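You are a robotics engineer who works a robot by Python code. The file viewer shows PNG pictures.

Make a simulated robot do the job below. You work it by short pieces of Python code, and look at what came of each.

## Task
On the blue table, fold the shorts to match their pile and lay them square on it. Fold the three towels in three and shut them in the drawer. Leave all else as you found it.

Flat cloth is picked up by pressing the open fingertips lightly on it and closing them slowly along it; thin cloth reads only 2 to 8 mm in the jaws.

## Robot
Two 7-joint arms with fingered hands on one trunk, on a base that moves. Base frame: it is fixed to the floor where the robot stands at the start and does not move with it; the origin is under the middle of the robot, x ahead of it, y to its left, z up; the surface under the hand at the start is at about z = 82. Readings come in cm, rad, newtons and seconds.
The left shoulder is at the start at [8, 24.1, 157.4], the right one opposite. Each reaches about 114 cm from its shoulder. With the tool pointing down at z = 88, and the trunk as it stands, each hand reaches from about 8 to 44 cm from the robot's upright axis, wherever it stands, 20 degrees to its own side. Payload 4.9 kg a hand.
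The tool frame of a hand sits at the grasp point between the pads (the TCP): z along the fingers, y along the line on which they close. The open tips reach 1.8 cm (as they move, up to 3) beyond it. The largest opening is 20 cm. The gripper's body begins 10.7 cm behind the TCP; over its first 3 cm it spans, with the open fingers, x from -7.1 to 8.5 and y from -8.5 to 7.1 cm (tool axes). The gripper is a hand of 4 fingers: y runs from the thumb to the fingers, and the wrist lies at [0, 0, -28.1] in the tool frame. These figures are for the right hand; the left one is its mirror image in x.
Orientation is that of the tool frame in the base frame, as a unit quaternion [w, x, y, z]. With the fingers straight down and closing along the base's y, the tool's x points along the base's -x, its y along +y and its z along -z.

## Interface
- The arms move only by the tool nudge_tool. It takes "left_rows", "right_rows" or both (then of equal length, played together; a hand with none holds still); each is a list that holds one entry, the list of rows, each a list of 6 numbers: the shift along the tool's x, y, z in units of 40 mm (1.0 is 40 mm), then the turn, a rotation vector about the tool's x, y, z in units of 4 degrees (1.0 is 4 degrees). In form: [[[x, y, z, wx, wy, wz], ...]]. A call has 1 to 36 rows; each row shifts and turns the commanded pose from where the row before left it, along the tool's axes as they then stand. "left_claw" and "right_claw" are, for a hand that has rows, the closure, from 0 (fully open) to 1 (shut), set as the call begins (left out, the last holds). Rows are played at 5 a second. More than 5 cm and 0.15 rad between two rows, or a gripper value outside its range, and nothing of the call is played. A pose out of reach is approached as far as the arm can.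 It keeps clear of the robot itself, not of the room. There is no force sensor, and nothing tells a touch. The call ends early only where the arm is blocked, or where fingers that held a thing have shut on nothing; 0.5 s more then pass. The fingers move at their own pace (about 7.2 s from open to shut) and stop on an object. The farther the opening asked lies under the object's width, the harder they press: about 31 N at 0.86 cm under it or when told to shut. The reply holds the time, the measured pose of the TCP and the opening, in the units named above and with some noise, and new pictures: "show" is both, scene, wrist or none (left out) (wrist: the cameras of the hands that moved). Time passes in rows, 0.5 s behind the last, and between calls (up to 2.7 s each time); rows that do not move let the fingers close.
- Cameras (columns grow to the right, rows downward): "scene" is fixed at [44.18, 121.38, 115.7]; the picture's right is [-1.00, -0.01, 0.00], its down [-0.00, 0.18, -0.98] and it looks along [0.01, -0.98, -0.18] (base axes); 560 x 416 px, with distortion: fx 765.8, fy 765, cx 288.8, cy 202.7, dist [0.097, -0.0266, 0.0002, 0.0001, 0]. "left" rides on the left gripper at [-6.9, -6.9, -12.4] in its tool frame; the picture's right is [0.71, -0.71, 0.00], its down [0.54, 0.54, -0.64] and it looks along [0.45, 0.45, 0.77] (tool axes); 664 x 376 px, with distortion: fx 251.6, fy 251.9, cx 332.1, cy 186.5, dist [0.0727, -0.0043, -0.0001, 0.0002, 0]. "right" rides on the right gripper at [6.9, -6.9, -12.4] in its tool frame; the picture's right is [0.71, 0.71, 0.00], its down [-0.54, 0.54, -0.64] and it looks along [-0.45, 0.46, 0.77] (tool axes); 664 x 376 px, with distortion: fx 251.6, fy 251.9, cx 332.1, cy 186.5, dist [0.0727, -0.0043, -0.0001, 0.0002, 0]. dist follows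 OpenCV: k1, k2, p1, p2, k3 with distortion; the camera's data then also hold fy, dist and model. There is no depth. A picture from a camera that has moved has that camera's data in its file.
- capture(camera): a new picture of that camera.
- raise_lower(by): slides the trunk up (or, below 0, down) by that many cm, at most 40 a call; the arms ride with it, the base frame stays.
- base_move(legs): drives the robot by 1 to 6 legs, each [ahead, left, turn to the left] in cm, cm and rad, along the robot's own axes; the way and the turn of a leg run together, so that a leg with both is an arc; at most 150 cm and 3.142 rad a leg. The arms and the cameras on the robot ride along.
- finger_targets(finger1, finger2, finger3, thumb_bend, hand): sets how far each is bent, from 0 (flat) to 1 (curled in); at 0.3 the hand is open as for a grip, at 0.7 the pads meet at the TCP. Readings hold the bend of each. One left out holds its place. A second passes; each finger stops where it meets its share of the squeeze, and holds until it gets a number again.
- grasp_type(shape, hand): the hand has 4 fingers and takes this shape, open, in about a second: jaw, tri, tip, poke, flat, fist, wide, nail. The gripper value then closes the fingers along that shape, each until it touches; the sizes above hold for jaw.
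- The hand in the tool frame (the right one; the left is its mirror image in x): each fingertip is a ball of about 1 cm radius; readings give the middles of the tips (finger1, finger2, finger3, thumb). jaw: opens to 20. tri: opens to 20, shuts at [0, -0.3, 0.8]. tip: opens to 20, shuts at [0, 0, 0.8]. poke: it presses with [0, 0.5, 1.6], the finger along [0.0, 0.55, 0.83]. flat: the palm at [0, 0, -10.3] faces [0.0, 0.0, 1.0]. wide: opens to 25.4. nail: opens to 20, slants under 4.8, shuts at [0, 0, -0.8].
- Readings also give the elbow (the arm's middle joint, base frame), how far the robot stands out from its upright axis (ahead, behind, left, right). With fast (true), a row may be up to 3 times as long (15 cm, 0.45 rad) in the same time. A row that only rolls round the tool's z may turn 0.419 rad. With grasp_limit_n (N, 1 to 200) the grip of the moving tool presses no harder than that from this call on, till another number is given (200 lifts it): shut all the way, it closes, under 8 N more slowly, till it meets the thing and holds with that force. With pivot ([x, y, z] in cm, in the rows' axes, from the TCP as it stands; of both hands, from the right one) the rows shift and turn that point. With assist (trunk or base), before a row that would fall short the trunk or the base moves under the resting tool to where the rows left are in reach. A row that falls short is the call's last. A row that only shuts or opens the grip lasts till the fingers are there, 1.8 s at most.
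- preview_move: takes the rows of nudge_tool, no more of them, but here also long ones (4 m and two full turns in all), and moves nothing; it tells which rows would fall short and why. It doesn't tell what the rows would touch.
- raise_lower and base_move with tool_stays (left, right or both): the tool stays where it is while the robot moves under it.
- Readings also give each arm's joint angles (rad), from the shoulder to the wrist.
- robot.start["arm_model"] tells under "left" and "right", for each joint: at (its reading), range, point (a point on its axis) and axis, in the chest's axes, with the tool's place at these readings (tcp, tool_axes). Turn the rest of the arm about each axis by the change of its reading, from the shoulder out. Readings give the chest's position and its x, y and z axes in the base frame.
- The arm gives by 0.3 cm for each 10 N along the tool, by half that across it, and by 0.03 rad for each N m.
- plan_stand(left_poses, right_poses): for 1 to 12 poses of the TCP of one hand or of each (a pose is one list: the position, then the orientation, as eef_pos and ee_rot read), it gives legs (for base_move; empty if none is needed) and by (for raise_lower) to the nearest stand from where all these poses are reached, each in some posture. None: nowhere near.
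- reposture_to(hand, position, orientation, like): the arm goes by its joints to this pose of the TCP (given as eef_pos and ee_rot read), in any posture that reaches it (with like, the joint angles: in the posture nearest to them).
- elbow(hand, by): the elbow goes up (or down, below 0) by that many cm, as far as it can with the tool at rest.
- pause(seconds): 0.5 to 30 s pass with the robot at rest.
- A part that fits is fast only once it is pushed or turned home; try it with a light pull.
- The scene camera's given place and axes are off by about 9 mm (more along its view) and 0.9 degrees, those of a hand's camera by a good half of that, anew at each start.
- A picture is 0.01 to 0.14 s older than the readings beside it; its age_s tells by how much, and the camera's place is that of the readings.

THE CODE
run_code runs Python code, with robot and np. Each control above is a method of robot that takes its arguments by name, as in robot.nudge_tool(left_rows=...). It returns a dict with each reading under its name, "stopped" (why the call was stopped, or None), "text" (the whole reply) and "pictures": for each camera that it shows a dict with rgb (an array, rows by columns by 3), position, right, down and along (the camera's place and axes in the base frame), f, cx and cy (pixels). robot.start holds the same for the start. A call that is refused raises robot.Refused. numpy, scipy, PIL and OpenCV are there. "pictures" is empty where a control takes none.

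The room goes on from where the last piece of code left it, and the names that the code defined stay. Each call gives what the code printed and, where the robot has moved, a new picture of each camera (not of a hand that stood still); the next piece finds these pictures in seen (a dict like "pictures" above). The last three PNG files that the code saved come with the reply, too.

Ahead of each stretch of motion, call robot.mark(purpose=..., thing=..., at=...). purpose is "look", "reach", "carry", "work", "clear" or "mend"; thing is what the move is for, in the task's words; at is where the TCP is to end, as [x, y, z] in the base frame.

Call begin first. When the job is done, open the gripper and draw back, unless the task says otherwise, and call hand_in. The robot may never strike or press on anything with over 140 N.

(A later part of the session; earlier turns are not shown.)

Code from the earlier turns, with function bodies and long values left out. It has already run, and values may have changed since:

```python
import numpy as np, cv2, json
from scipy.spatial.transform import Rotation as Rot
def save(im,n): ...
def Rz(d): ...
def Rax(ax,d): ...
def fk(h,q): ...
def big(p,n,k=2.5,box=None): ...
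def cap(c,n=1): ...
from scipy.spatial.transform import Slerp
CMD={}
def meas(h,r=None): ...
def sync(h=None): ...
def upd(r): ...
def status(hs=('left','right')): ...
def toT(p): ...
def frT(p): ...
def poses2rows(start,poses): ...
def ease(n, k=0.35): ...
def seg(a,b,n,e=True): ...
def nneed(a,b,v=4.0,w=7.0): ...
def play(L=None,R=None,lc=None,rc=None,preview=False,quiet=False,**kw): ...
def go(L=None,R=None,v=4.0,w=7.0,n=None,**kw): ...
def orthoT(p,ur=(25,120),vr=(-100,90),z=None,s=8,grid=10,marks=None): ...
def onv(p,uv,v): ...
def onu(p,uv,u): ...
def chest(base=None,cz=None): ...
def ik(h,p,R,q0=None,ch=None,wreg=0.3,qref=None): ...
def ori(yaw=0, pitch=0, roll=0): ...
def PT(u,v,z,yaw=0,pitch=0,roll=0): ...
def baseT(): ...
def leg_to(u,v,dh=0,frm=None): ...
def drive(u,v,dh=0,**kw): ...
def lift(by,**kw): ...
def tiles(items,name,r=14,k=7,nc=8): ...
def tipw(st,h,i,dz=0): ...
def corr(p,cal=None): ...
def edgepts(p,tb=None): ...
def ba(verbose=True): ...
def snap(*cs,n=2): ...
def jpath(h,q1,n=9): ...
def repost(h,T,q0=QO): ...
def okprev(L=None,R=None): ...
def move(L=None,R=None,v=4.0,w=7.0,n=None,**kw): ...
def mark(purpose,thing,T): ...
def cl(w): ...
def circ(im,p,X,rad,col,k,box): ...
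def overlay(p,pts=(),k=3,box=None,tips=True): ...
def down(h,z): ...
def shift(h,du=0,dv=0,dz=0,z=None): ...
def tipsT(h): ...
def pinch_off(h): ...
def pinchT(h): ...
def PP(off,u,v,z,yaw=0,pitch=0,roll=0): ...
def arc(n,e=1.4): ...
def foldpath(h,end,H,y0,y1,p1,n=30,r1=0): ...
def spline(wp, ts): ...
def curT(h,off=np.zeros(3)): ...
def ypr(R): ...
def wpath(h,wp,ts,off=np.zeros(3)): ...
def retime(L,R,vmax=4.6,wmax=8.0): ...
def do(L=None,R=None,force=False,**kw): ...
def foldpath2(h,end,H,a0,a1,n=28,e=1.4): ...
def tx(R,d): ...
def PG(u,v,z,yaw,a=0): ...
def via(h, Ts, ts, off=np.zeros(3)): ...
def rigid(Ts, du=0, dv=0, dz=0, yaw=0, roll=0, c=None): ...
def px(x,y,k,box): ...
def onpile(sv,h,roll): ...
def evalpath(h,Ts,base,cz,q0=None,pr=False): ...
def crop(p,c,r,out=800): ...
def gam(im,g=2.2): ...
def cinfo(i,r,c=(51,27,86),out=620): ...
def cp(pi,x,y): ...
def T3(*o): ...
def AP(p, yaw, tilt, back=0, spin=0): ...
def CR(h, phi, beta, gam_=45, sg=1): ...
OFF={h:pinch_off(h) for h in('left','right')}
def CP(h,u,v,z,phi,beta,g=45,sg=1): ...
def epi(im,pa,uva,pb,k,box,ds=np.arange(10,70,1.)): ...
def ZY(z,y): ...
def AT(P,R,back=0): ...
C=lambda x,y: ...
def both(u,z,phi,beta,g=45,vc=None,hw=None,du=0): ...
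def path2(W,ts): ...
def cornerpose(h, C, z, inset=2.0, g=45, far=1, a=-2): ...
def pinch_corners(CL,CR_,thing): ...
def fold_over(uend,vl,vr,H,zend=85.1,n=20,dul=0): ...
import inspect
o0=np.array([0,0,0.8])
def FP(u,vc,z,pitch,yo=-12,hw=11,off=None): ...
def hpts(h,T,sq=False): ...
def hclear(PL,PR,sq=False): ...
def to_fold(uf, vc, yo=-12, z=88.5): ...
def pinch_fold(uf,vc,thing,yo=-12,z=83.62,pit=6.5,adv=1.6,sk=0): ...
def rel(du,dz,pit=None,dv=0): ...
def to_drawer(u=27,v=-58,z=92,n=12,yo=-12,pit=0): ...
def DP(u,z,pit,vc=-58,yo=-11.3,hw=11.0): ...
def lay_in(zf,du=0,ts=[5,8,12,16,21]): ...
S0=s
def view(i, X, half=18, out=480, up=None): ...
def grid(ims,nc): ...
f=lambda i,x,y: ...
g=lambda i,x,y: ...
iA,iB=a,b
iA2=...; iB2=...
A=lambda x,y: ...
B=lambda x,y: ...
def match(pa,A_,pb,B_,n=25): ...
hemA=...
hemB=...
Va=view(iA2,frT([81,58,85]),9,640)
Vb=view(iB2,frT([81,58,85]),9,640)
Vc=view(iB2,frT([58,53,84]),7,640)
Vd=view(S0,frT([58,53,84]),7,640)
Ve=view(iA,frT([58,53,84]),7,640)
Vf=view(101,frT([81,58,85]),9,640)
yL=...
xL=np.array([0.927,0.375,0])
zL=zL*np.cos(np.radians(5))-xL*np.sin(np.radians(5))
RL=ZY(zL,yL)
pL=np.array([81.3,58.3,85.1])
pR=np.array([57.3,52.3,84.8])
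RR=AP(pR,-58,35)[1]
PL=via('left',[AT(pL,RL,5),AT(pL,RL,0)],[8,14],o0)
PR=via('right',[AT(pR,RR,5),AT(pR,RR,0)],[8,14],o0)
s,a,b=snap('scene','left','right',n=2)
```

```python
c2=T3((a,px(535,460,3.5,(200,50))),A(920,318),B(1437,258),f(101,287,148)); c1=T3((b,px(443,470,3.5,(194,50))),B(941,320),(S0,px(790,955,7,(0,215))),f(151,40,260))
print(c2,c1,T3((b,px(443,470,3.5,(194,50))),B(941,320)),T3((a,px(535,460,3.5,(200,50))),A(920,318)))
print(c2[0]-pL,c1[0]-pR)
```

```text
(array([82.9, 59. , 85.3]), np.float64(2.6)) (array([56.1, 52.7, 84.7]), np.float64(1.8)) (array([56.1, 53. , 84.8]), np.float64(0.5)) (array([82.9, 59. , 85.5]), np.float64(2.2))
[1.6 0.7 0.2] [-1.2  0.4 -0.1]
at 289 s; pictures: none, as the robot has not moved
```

```python
PL=seg(CMD['left'],shift('left',-.4,-.05,-.15),3);PR=seg(CMD['right'],shift('right',.6,-.25,-.15),3)
r=play(PL+[PL[-1]]*5,PR+[PR[-1]]*5,lc=1,rc=1)
for h in OFF: OFF[h]=pinch_off(h)
s,a,b=snap('scene','left','right',n=2)
print(tipsT('left'),tipsT('right'),OFF)
save(np.hstack([overlay(a,[],3.5,(200,50,470,260),False),overlay(b,[],3.5,(194,50,464,260),False)]),'a.png')
```

```text
left pos [91.42 39.79 85.8 ] T [81.05 58.07 85.8 ] err [ 0.02 -0.1   0.06] rot err deg 0.2 w 0.0 q [0.81, 1.197, -2.005, 1.283, 1.335, -1.244, -0.309] elbow [74.3, 65.8, 134.6]
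right pos [67.45 39.19 85.29] T [57.74 52.46 85.29] err [ 0.08  0.   -0.02] rot err deg 0.2 w 0.0 q [-0.56, 0.695, -1.253, 1.093, 0.223, -1.82, 2.334] elbow [41.7, 19.3, 119.0]
t 291.2 stopped None base [16.21, 37.89, -0.464] chest [17.08, 37.91, 152.54]
[[81.17, 57.36, 84.47], [80.54, 59.09, 84.94]] [[58.41, 51.45, 84.7], [57.73, 52.61, 83.73]] {'left': array([-0.025, -0.045,  1.12 ]), 'right': array([ 0.055, -0.175,  1.19 ])}
at 292 s; pictures: scene, right, left, a.png
```

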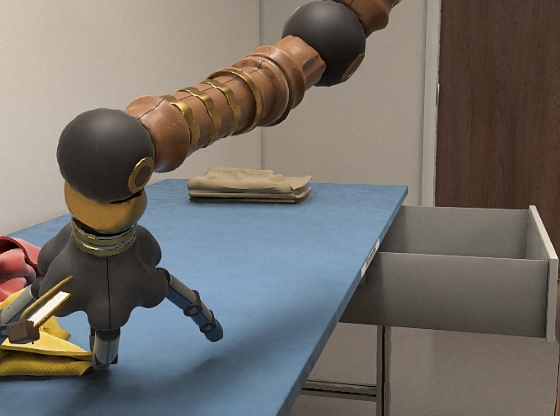

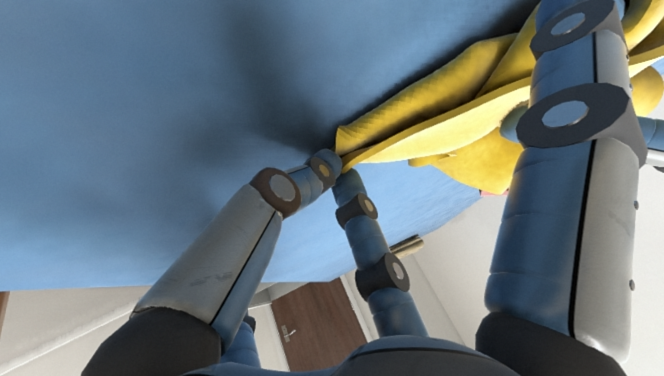

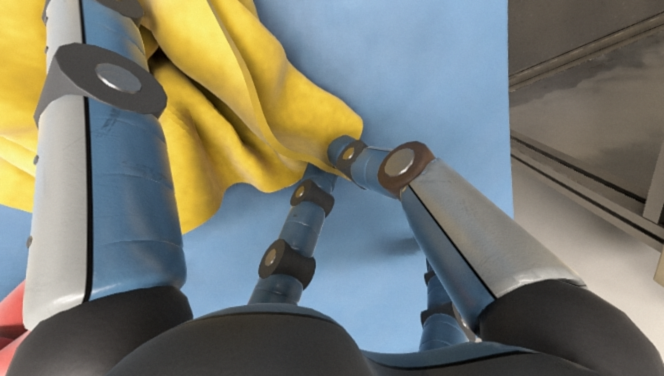

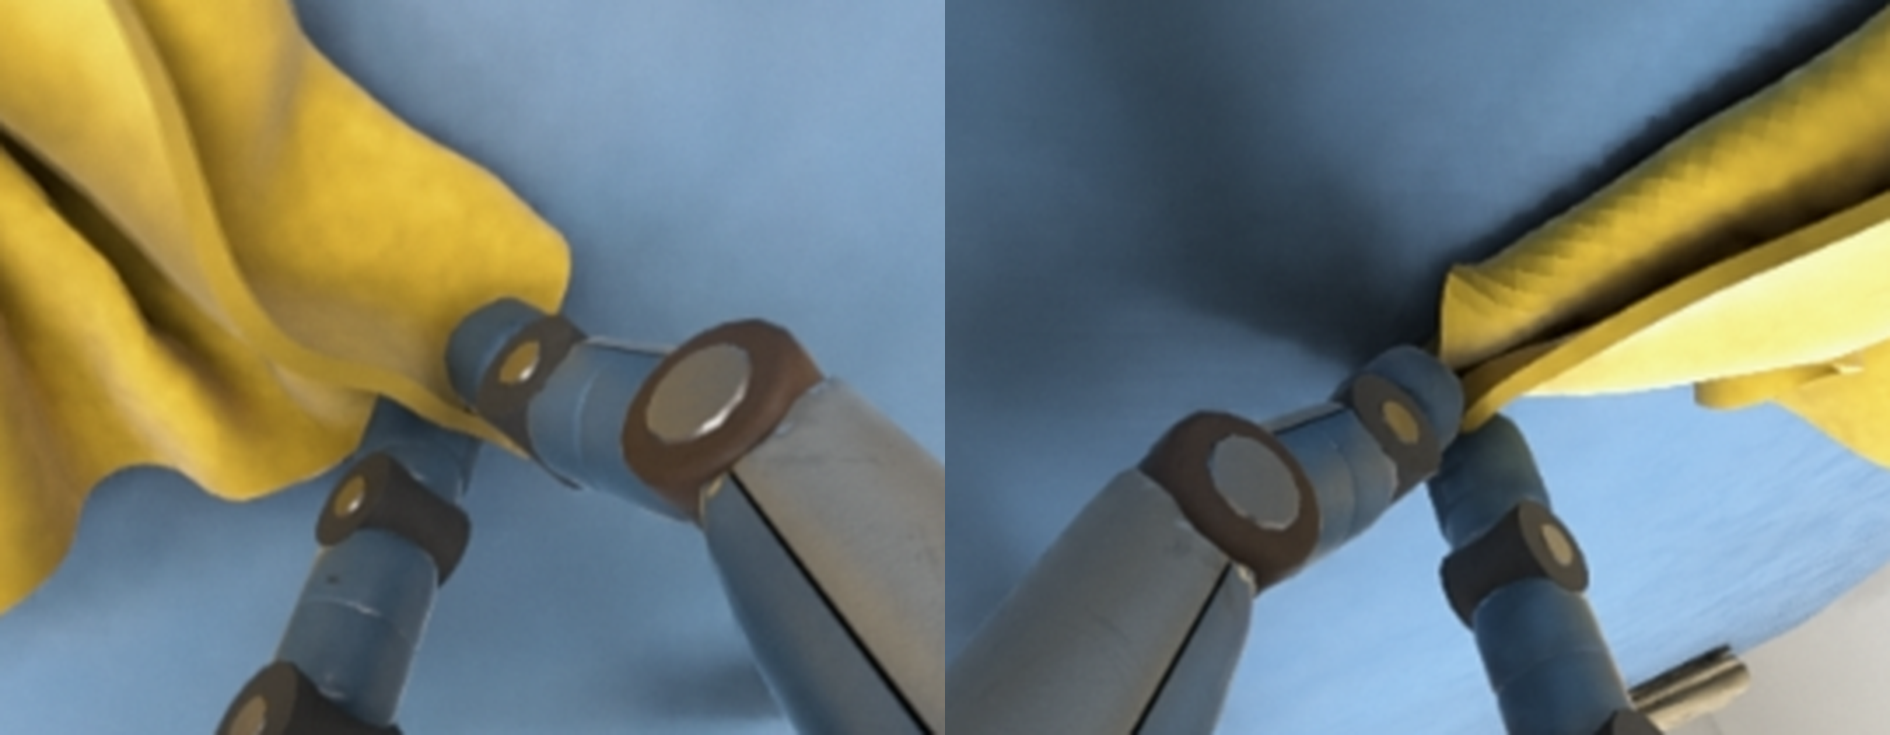

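```python
mark('work','yellow towel',frT([49,20,131]))
r=move(shift('left',-.5,0,12),shift('right',-1.5,-1,12.5),n=9)
s,a,b=snap('scene','left','right',n=1)
print(tipsT('left'),tipsT('right'))
save(np.hstack([overlay(a,[],3.5,(200,50,470,260),False),overlay(b,[],3.5,(194,50,464,260),False)]),'a.png')
```

```text
left pos [90.91 39.89 97.81] T [80.53 58.06 97.81] err [-0.   -0.1   0.07] rot err deg 0.2 w 0.0 q [0.894, 1.353, -1.936, 1.532, 1.405, -1.375, -0.215] elbow [75.5, 70.0, 141.4]
right pos [65.73 38.53 97.75] T [56.19 51.45 97.75] err [ 0.04  0.01 -0.06] rot err deg 0.3 w 0.0 q [-0.386, 0.951, -1.581, 1.454, 0.627, -2.018, 2.562] elbow [49.2, 13.8, 126.5]
t 293.8 stopped None base [16.21, 37.89, -0.464] chest [17.11, 37.9, 152.47]
[[80.65, 57.35, 96.48], [80.02, 59.08, 96.95]] [[56.87, 50.45, 97.16], [56.19, 51.6, 96.19]]
at 294 s; pictures: scene, right, left, a.png
```

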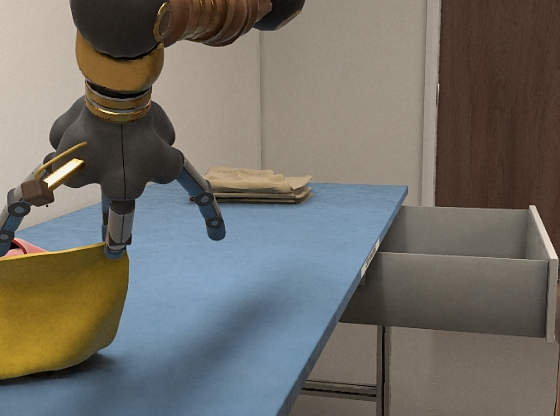

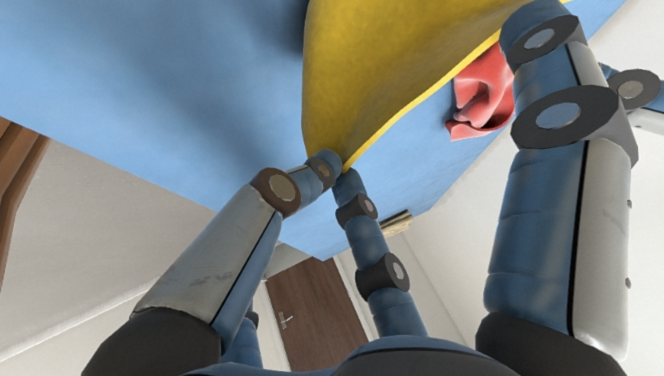

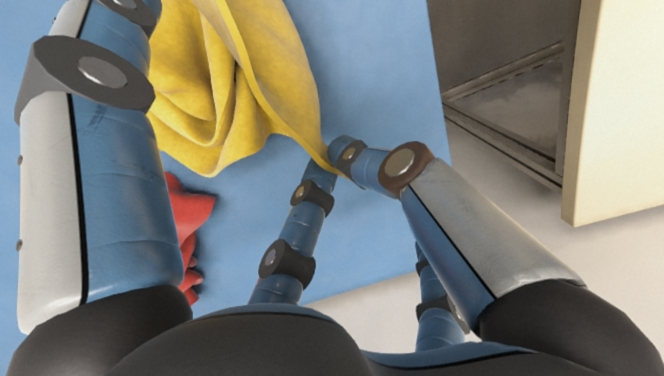

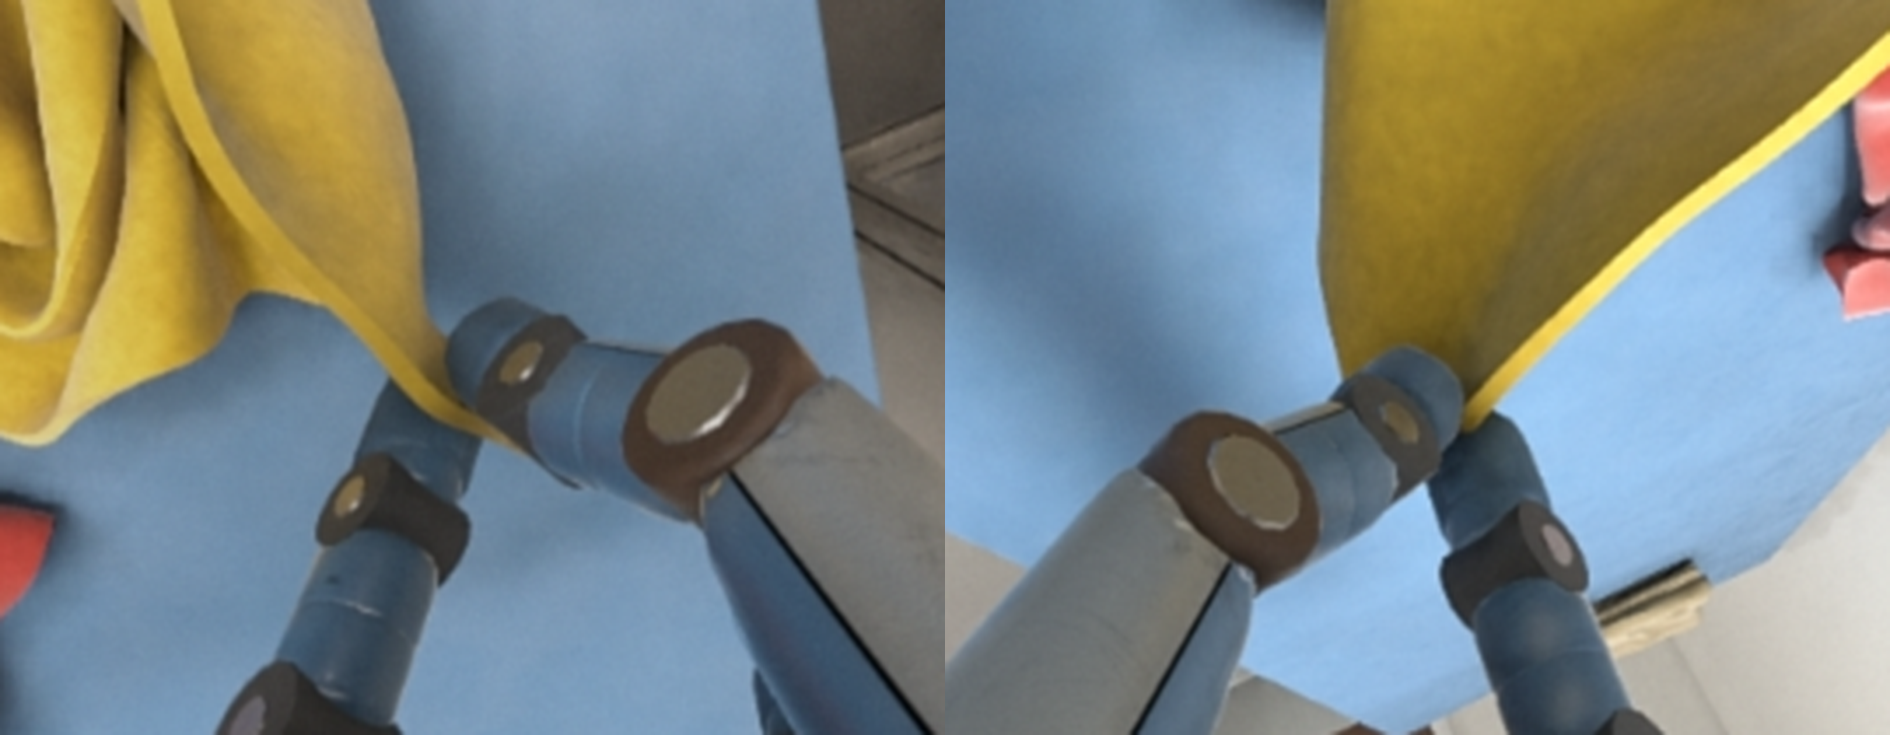

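```python
GG={'left':12,'right':35}
def both2(u,z,phi,beta,vc=-3,hw=13.3,du=0,gg=None):
    gg=gg or GG
    return CP('left',u+du,vc+hw,z,phi,beta,gg['left']),CP('right',u-du,vc-hw,z,phi,beta,gg['right'])
def rebase(Ts,b0,b1):
    Q=Rz(b1[2]-b0[2]); return [(frT([b1[0],b1[1],0])+Q@(T[0]-frT([b0[0],b0[1],0])),Q@T[1]) for T in Ts]
def pair(T1,n,fz=None,fo=None):
    # both hands to the pair of poses T1, their line turning about its middle
    H=('left','right'); f=ease(n)
    def st(Ts):
        p=[Ts[i][0]+Ts[i][1]@OFF[h] for i,h in enumerate(H)]; d=p[0]-p[1]; y=np.degrees(np.arctan2(d[1],d[0]))
        return (p[0]+p[1])/2,y,Rz(-y)@d,[Rz(-y)@T[1] for T in Ts]
    c0,y0,d0,R0=st([CMD[h] for h in H]); c1,y1,d1,R1=st(T1); y1=y0+(y1-y0+180)%360-180; out=[[],[]]
    for t in f:
        c=c0+(c1-c0)*t; tz=fz(t) if fz else t; to=fo(t) if fo else t; c[2]=c0[2]+(c1[2]-c0[2])*tz; Q=Rz(y0+(y1-y0)*t); d=Q@(d0+(d1-d0)*t)
        for i,h in enumerate(H):
            R=Q@Slerp([0,1],Rot.from_matrix([R0[i],R1[i]]))(to).as_matrix(); out[i].append((c+d*(.5-i)-R@OFF[h],R))
    return out
B0=(-0.5,6.1,0)
T1=rebase(both2(44,132,0,0,hw=13.2),B0,baseT())
PL,PR=pair(T1,22,lambda t:1-(1-t)**1.7,lambda t:1-(1-t)**2)
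print(hclear(PL,PR,True)); print(evalpath('left',PL[::2],None,None,pr=True),evalpath('right',PR[::2],None,None,pr=True)); print(okprev(*retime(PL,PR)))
```

```text
[2.6 2.4 2.3 2.2 2.3 2.3 2.4 2.6 2.8 3.  3.3 3.5 3.7 4.  4.2 4.4 4.5 4.7 4.8 4.9 4.9 5. ]
    ([0.9, 1.34, -1.89, 1.55, 1.39, -1.42, -0.19], [59.0, 85.0, 140.0])
    ([0.93, 1.39, -1.86, 1.66, 1.46, -1.44, -0.08], [59.0, 86.0, 143.0])
    ([0.95, 1.47, -1.83, 1.78, 1.55, -1.43, 0.08], [59.0, 88.0, 146.0])
    ([0.97, 1.54, -1.79, 1.89, 1.63, -1.42, 0.24], [59.0, 88.0, 150.0])
    ([0.98, 1.59, -1.73, 1.98, 1.7, -1.4, 0.4], [59.0, 89.0, 152.0])
    ([0.99, 1.63, -1.67, 2.07, 1.74, -1.4, 0.58], [59.0, 89.0, 154.0])
    ([0.98, 1.65, -1.59, 2.16, 1.77, -1.4, 0.77], [59.0, 89.0, 155.0])
    ([0.95, 1.66, -1.52, 2.23, 1.79, -1.4, 0.98], [60.0, 88.0, 156.0])
    ([0.9, 1.67, -1.46, 2.29, 1.79, -1.4, 1.2], [61.0, 86.0, 157.0])
    ([0.83, 1.67, -1.41, 2.34, 1.78, -1.41, 1.43], [62.0, 83.0, 157.0])
    ([0.76, 1.68, -1.39, 2.38, 1.76, -1.41, 1.62], [63.0, 80.0, 158.0])
    ([-0.38, 1.24, -1.9, 1.55, 1.0, -1.8, 2.8], [51.0, 25.0, 137.0])
    ([-0.19, 1.27, -1.89, 1.86, 0.91, -1.82, 2.84], [53.0, 17.0, 138.0])
    ([0.04, 1.28, -1.87, 2.17, 0.8, -1.82, 2.8], [52.0, 7.0, 138.0])
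    ([0.28, 1.29, -1.84, 2.41, 0.74, -1.76, 2.7], [49.0, -3.0, 139.0])
    ([0.53, 1.31, -1.78, 2.57, 0.78, -1.64, 2.52], [43.0, -12.0, 140.0])
    ([0.77, 1.33, -1.66, 2.57, 1.0, -1.45, 2.22], [36.0, -19.0, 142.0])
    ([1.02, 1.31, -1.55, 2.57, 1.25, -1.34, 1.87], [27.0, -24.0, 141.0])
    ([1.22, 1.29, -1.46, 2.57, 1.47, -1.3, 1.59], [18.0, -27.0, 141.0])
    ([1.36, 1.28, -1.4, 2.56, 1.65, -1.31, 1.36], [12.0, -27.0, 141.0])
    ([1.42, 1.27, -1.34, 2.47, 1.82, -1.39, 1.12], [9.0, -27.0, 141.0])
    ([1.46, 1.28, -1.32, 2.4, 1.91, -1.44, 0.96], [8.0, -28.0, 141.0])
(np.float64(0.19), np.float64(0.0)) (np.float64(0.0), np.float64(3.7))
PREVIEW: right hand would fall short: row 10, 11, 12, 13, 14, 15, 16, 17, 18, 19, 20, 21, 22 (row 10: joint 4 at its end (1 is at the shoulder); short by 3.1 cm and 0.07 rad; another posture of the arm reaches the last pose; with assist the robot looks for a place from which the rows are in reach)
left fingertips at the last pose, as now bent (base frame): [[52.9, 11.4, 134.8], [58.7, 21.1, 131.8], [63.0, 31.7, 130.1], [57.1, 21.9, 132.1]]
right fingertips at the last pose, as now bent (base frame): [[50.2, 6.1, 138.9], [46.8, -2.4, 131.9], [41.8, -10.8, 125.7], [45.2, -1.7, 131.9]]
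False
at 295 s; pictures: scene
```

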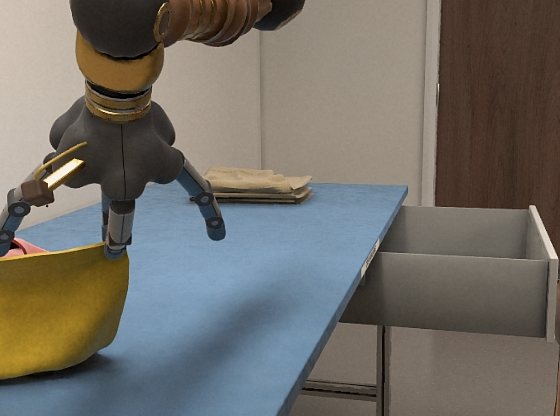

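```python
def bulge(P,d,pw=1):
    f=ease(len(P)); return [(T[0]+frT(d)*np.sin(np.pi*t**pw),T[1]) for T,t in zip(P,f)]
T1=rebase(both2(45.5,132,0,0,hw=13.2),B0,baseT())
PL,PR=pair(T1,22,lambda t:1-(1-t)**1.4,lambda t:1-(1-t)**1.6)
PL,PR=bulge(PL,[8,-2,0],1.2),bulge(PR,[8,-2,0],1.2)
print(evalpath('left',PL[::2],None,None),evalpath('right',PR[::2],None,None,pr=True))
r=do(PL,PR)
if r:
    s,a,b=snap('scene','left','right',n=1)
    big(s,'a.png',2.5)
```

```text
([-0.38, 1.24, -1.9, 1.54, 1.0, -1.8, 2.79], [51.0, 25.0, 137.0])
    ([-0.2, 1.28, -1.91, 1.81, 0.92, -1.79, 2.8], [53.0, 17.0, 138.0])
    ([0.04, 1.3, -1.89, 2.07, 0.81, -1.76, 2.72], [52.0, 7.0, 139.0])
    ([0.29, 1.32, -1.85, 2.27, 0.75, -1.68, 2.57], [49.0, -3.0, 140.0])
    ([0.54, 1.34, -1.8, 2.39, 0.78, -1.54, 2.37], [43.0, -13.0, 142.0])
    ([0.78, 1.37, -1.72, 2.46, 0.91, -1.37, 2.13], [36.0, -20.0, 143.0])
    ([0.98, 1.39, -1.63, 2.47, 1.13, -1.23, 1.86], [28.0, -24.0, 144.0])
    ([1.15, 1.39, -1.54, 2.44, 1.38, -1.18, 1.56], [22.0, -27.0, 145.0])
    ([1.27, 1.37, -1.46, 2.41, 1.62, -1.22, 1.29], [16.0, -28.0, 144.0])
    ([1.37, 1.35, -1.39, 2.37, 1.81, -1.31, 1.07], [12.0, -28.0, 144.0])
    ([1.43, 1.33, -1.35, 2.35, 1.92, -1.4, 0.93], [9.0, -28.0, 143.0])
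(np.float64(0.24), np.float64(0.0)) (np.float64(0.1), np.float64(0.0))
left pos [ 59.27  20.81 133.18] T [ 53.59  32.77 133.18] err [-0.07 -0.37  0.09] rot err deg 0.4 w 0.0 q [0.759, 1.719, -1.414, 2.354, 1.773, -1.372, 1.616] elbow [77.8, 64.4, 159.8]
right pos [ 47.11  -3.58 132.83] T [ 46.81   6.37 132.83] err [-0.09 -0.21 -0.11] rot err deg 0.4 w 0.0 q [1.412, 1.239, -1.29, 2.358, 1.892, -1.501, 0.951] elbow [3.3, -29.1, 139.0]
t 299.4 stopped None base [16.21, 37.89, -0.464] chest [16.71, 37.41, 152.48]
at 300 s; pictures: scene, right, left, a.png
```

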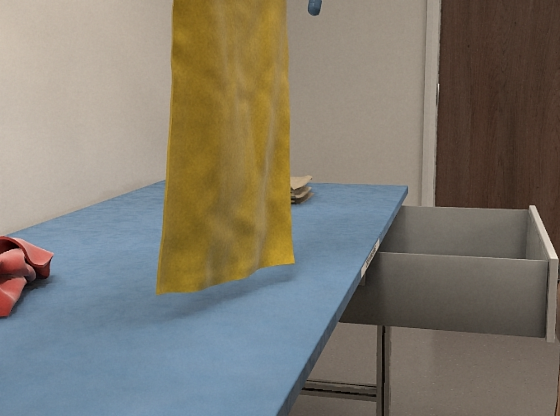

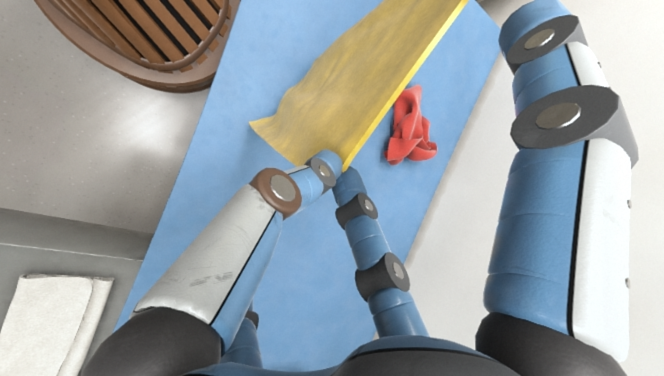

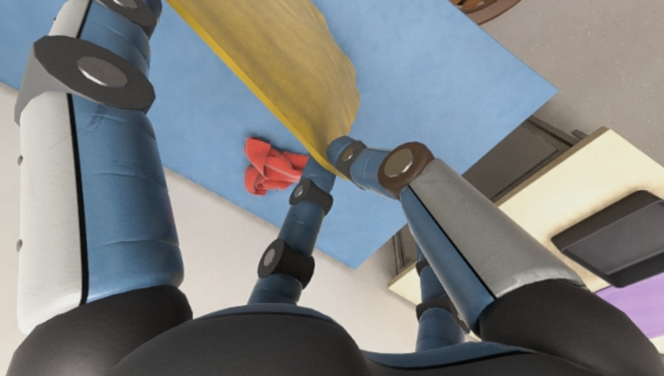

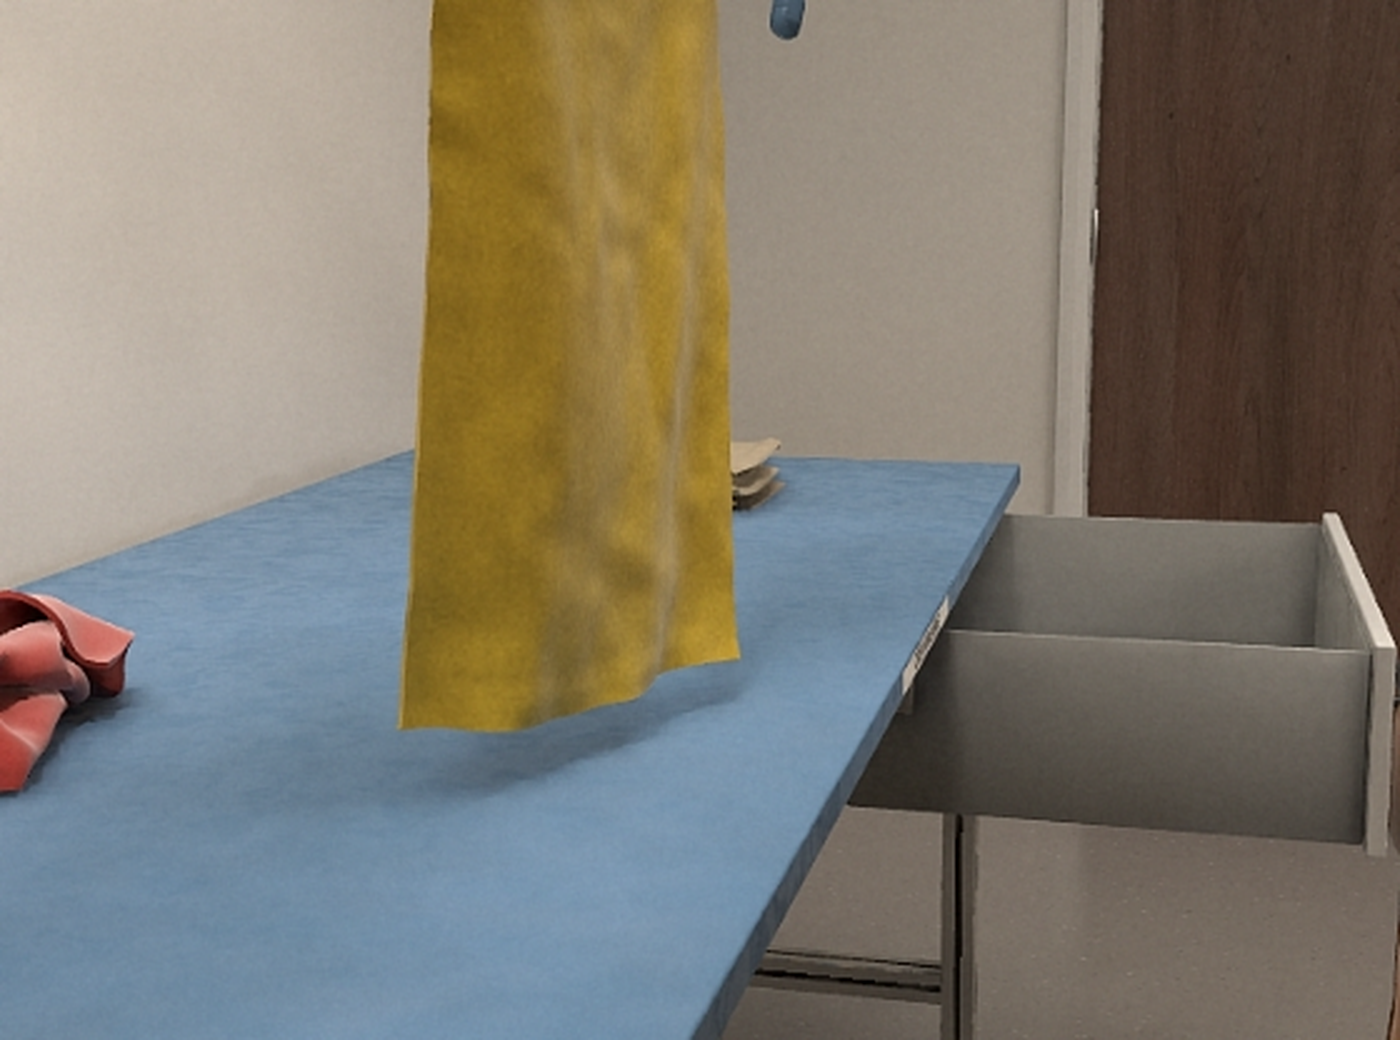

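```python
mark('carry','yellow towel',frT([45.5,-3,132]))
r=drive(-0.5,6.1,0)
for h in OFF: OFF[h]=pinch_off(h)
print(curT('left',OFF['left']),curT('right',OFF['right']))
s,a,b=snap('scene','left','right',n=1)
save(overlay(s,[],2.5,None,False),'a.png');save(np.vstack([overlay(a,[],2,None,False),overlay(b,[],2,None,False)]),'b.png')
```

```text
left pos [ 46.76   0.58 133.18] T [ 45.6   10.37 133.18] err [0. 0. 0.] rot err deg 0.0 w 0.0 q [0.761, 1.716, -1.414, 2.351, 1.775, -1.37, 1.609] elbow [53.7, 47.6, 159.6]
right pos [ 41.06 -26.06 132.82] T [ 45.61 -16.87 132.82] err [0. 0. 0.] rot err deg 0.0 w 0.0 q [1.414, 1.239, -1.29, 2.358, 1.892, -1.503, 0.953] elbow [5.1, -61.7, 139.0]
t 302.8 stopped None base [0.81, 6.25, -0.211] chest [1.36, 5.95, 152.48]
baseT [-0.52  6.28  0.01]
[ 45.68091612  10.10169581 132.11685815] [ 45.43816627 -16.14038334 131.88098874]
at 303 s; pictures: scene, right, left, a.png, b.png
```

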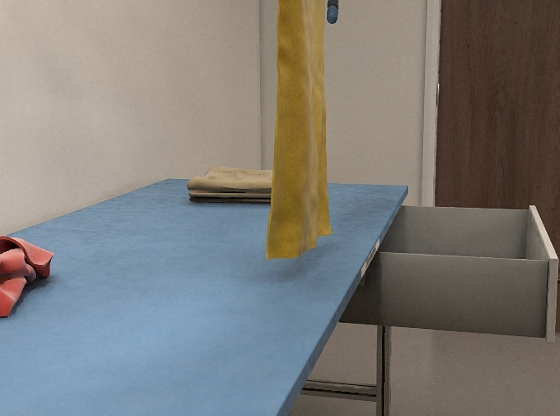

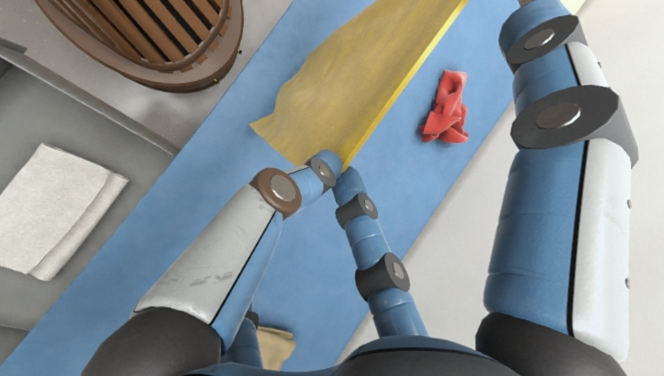

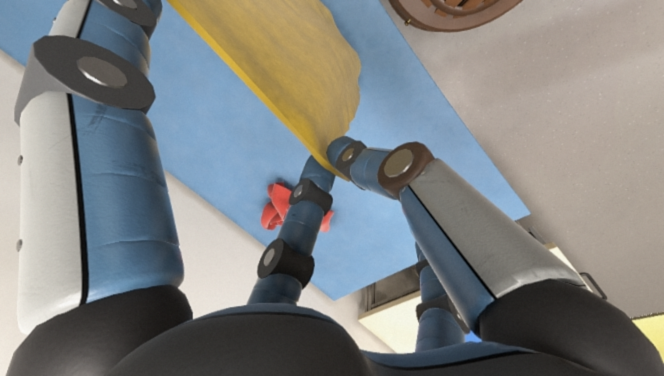

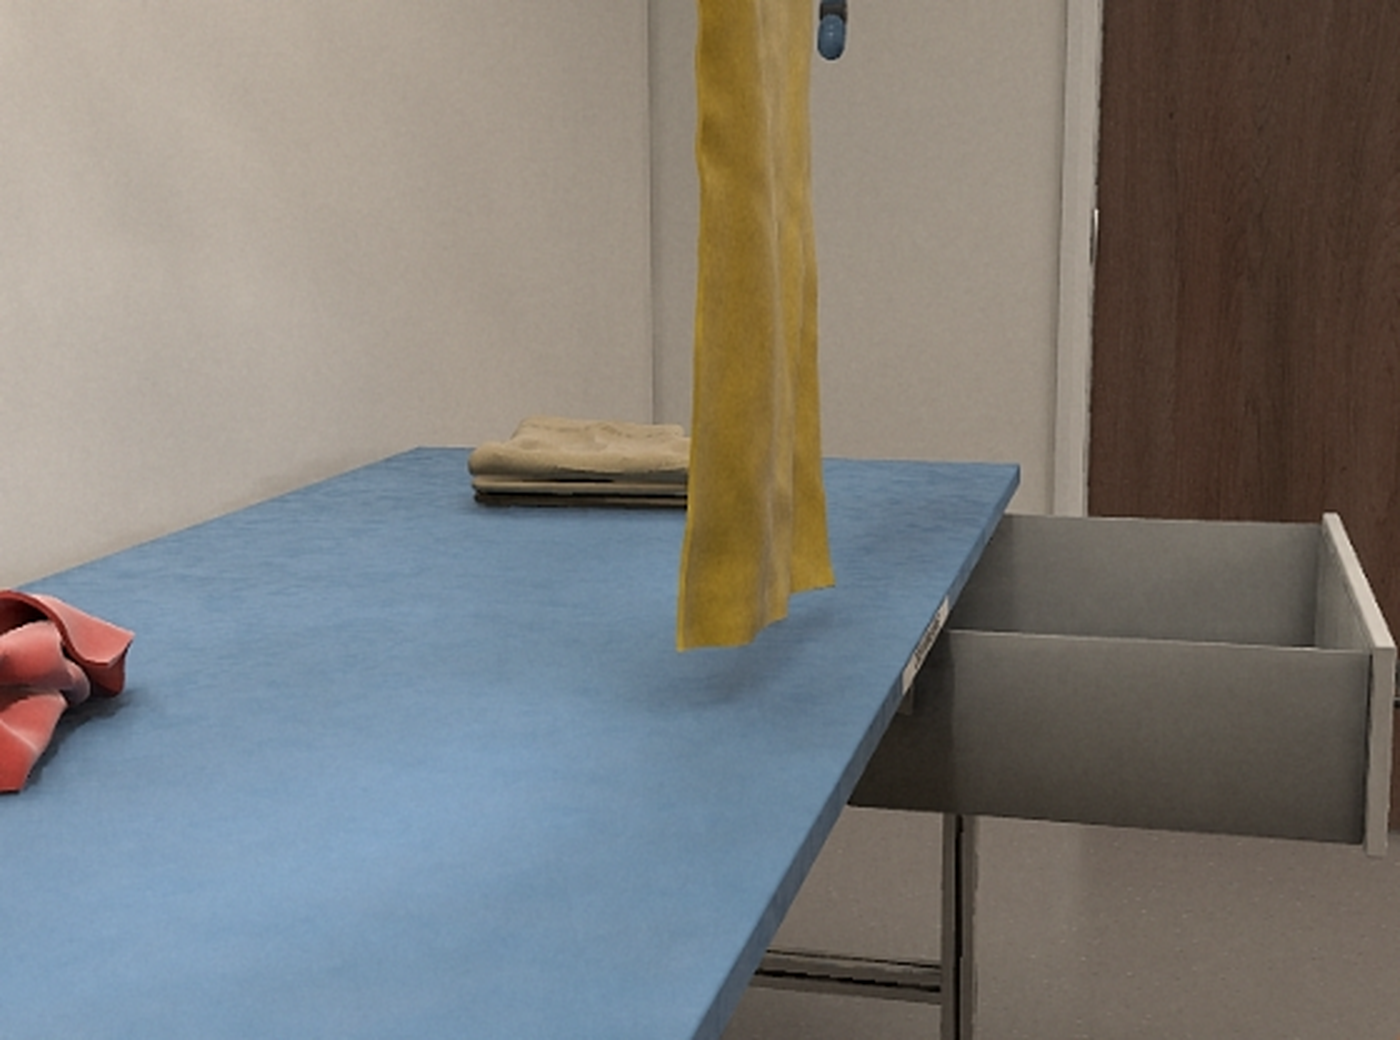

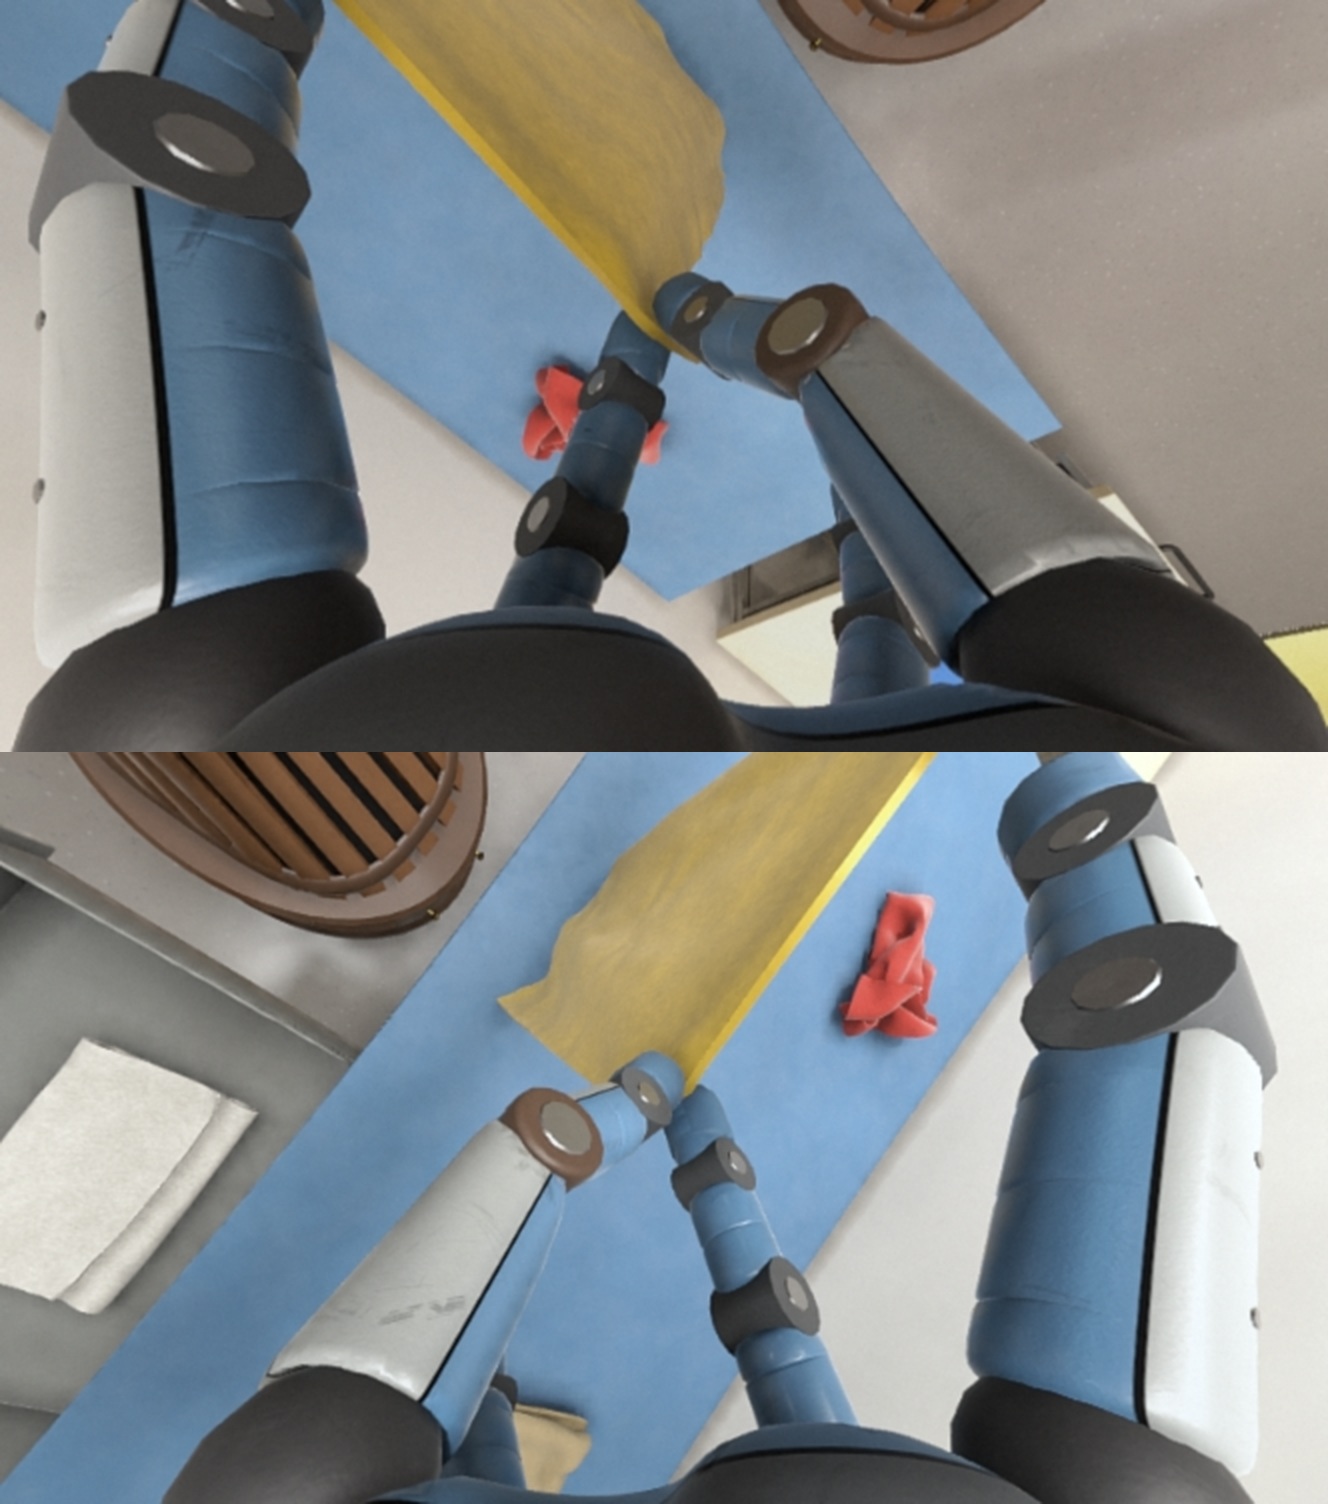

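```python
print(T3((s,px(834,586,2.5,(0,0))),(b,px(498,246,2,(0,0)))))
print(onv(s,px(679,651,2.5,(0,0)),12.0), onv(s,px(834,586,2.5,(0,0)),-17.5))
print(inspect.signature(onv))
W=[both2(48,127.8,-5,-5),both2(54,121.8,-20,-15),both2(65.5,109.5,-25,-20),both2(77.5,97.5,-20,-15)]
PL,PR=path2(W,[4,8,15,23])
print(hclear(PL,PR,True).min(),evalpath('left',PL[::2],None,None),evalpath('right',PR[::2],None,None),okprev(PL,PR))
```

```text
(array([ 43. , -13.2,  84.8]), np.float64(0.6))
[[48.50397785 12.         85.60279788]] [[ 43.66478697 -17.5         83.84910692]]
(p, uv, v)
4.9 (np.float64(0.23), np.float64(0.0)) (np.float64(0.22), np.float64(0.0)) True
at 304 s; pictures: scene
```

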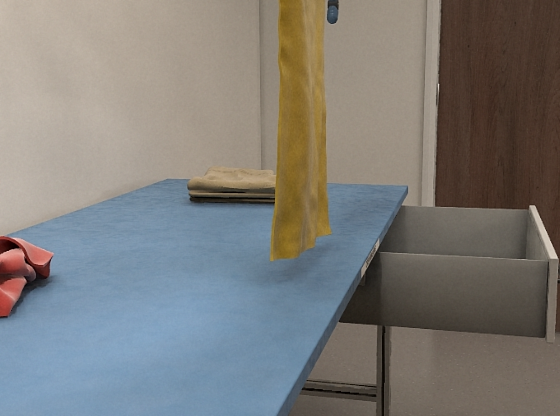

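```python
W=[both2(48.3,128.3,-5,-5),both2(54.5,122.3,-20,-15),both2(66.5,110,-25,-20),both2(78.5,98,-20,-15)]
PL,PR=path2(W,[4,8,15,23])
mark('work','yellow towel',PR[-1])
r=do(PL,PR)
s,a,b=snap('scene','left','right',n=2)
big(s,'a.png',4.5,(40,100,400,330))
save(np.hstack([orthoT(a,(38,88),(-25,25),82.4,14,5),orthoT(b,(38,88),(-25,25),82.4,14,5)]),'b.png')
save(orthoT(s,(38,88),(-25,25),82.4,14,5),'c.png')
```

```text
left pos [79.   -6.11 98.99] T [78.53 10.59 98.99] err [ 0.03  0.02 -0.08] rot err deg 0.1 w 0.0 q [0.353, 1.276, -1.731, 1.079, 1.588, -1.211, 0.775] elbow [56.6, 30.0, 138.9]
right pos [ 73.42 -33.03  98.83] T [ 78.71 -16.91  98.83] err [ 0.04  0.12 -0.11] rot err deg 0.4 w 0.0 q [0.738, 1.052, -1.435, 1.047, 1.639, -1.304, 0.374] elbow [29.6, -48.4, 130.9]
t 309.2 stopped None base [0.81, 6.26, -0.211] chest [1.83, 6.01, 152.55]
at 310 s; pictures: scene, right, left, a.png, b.png, c.png
```

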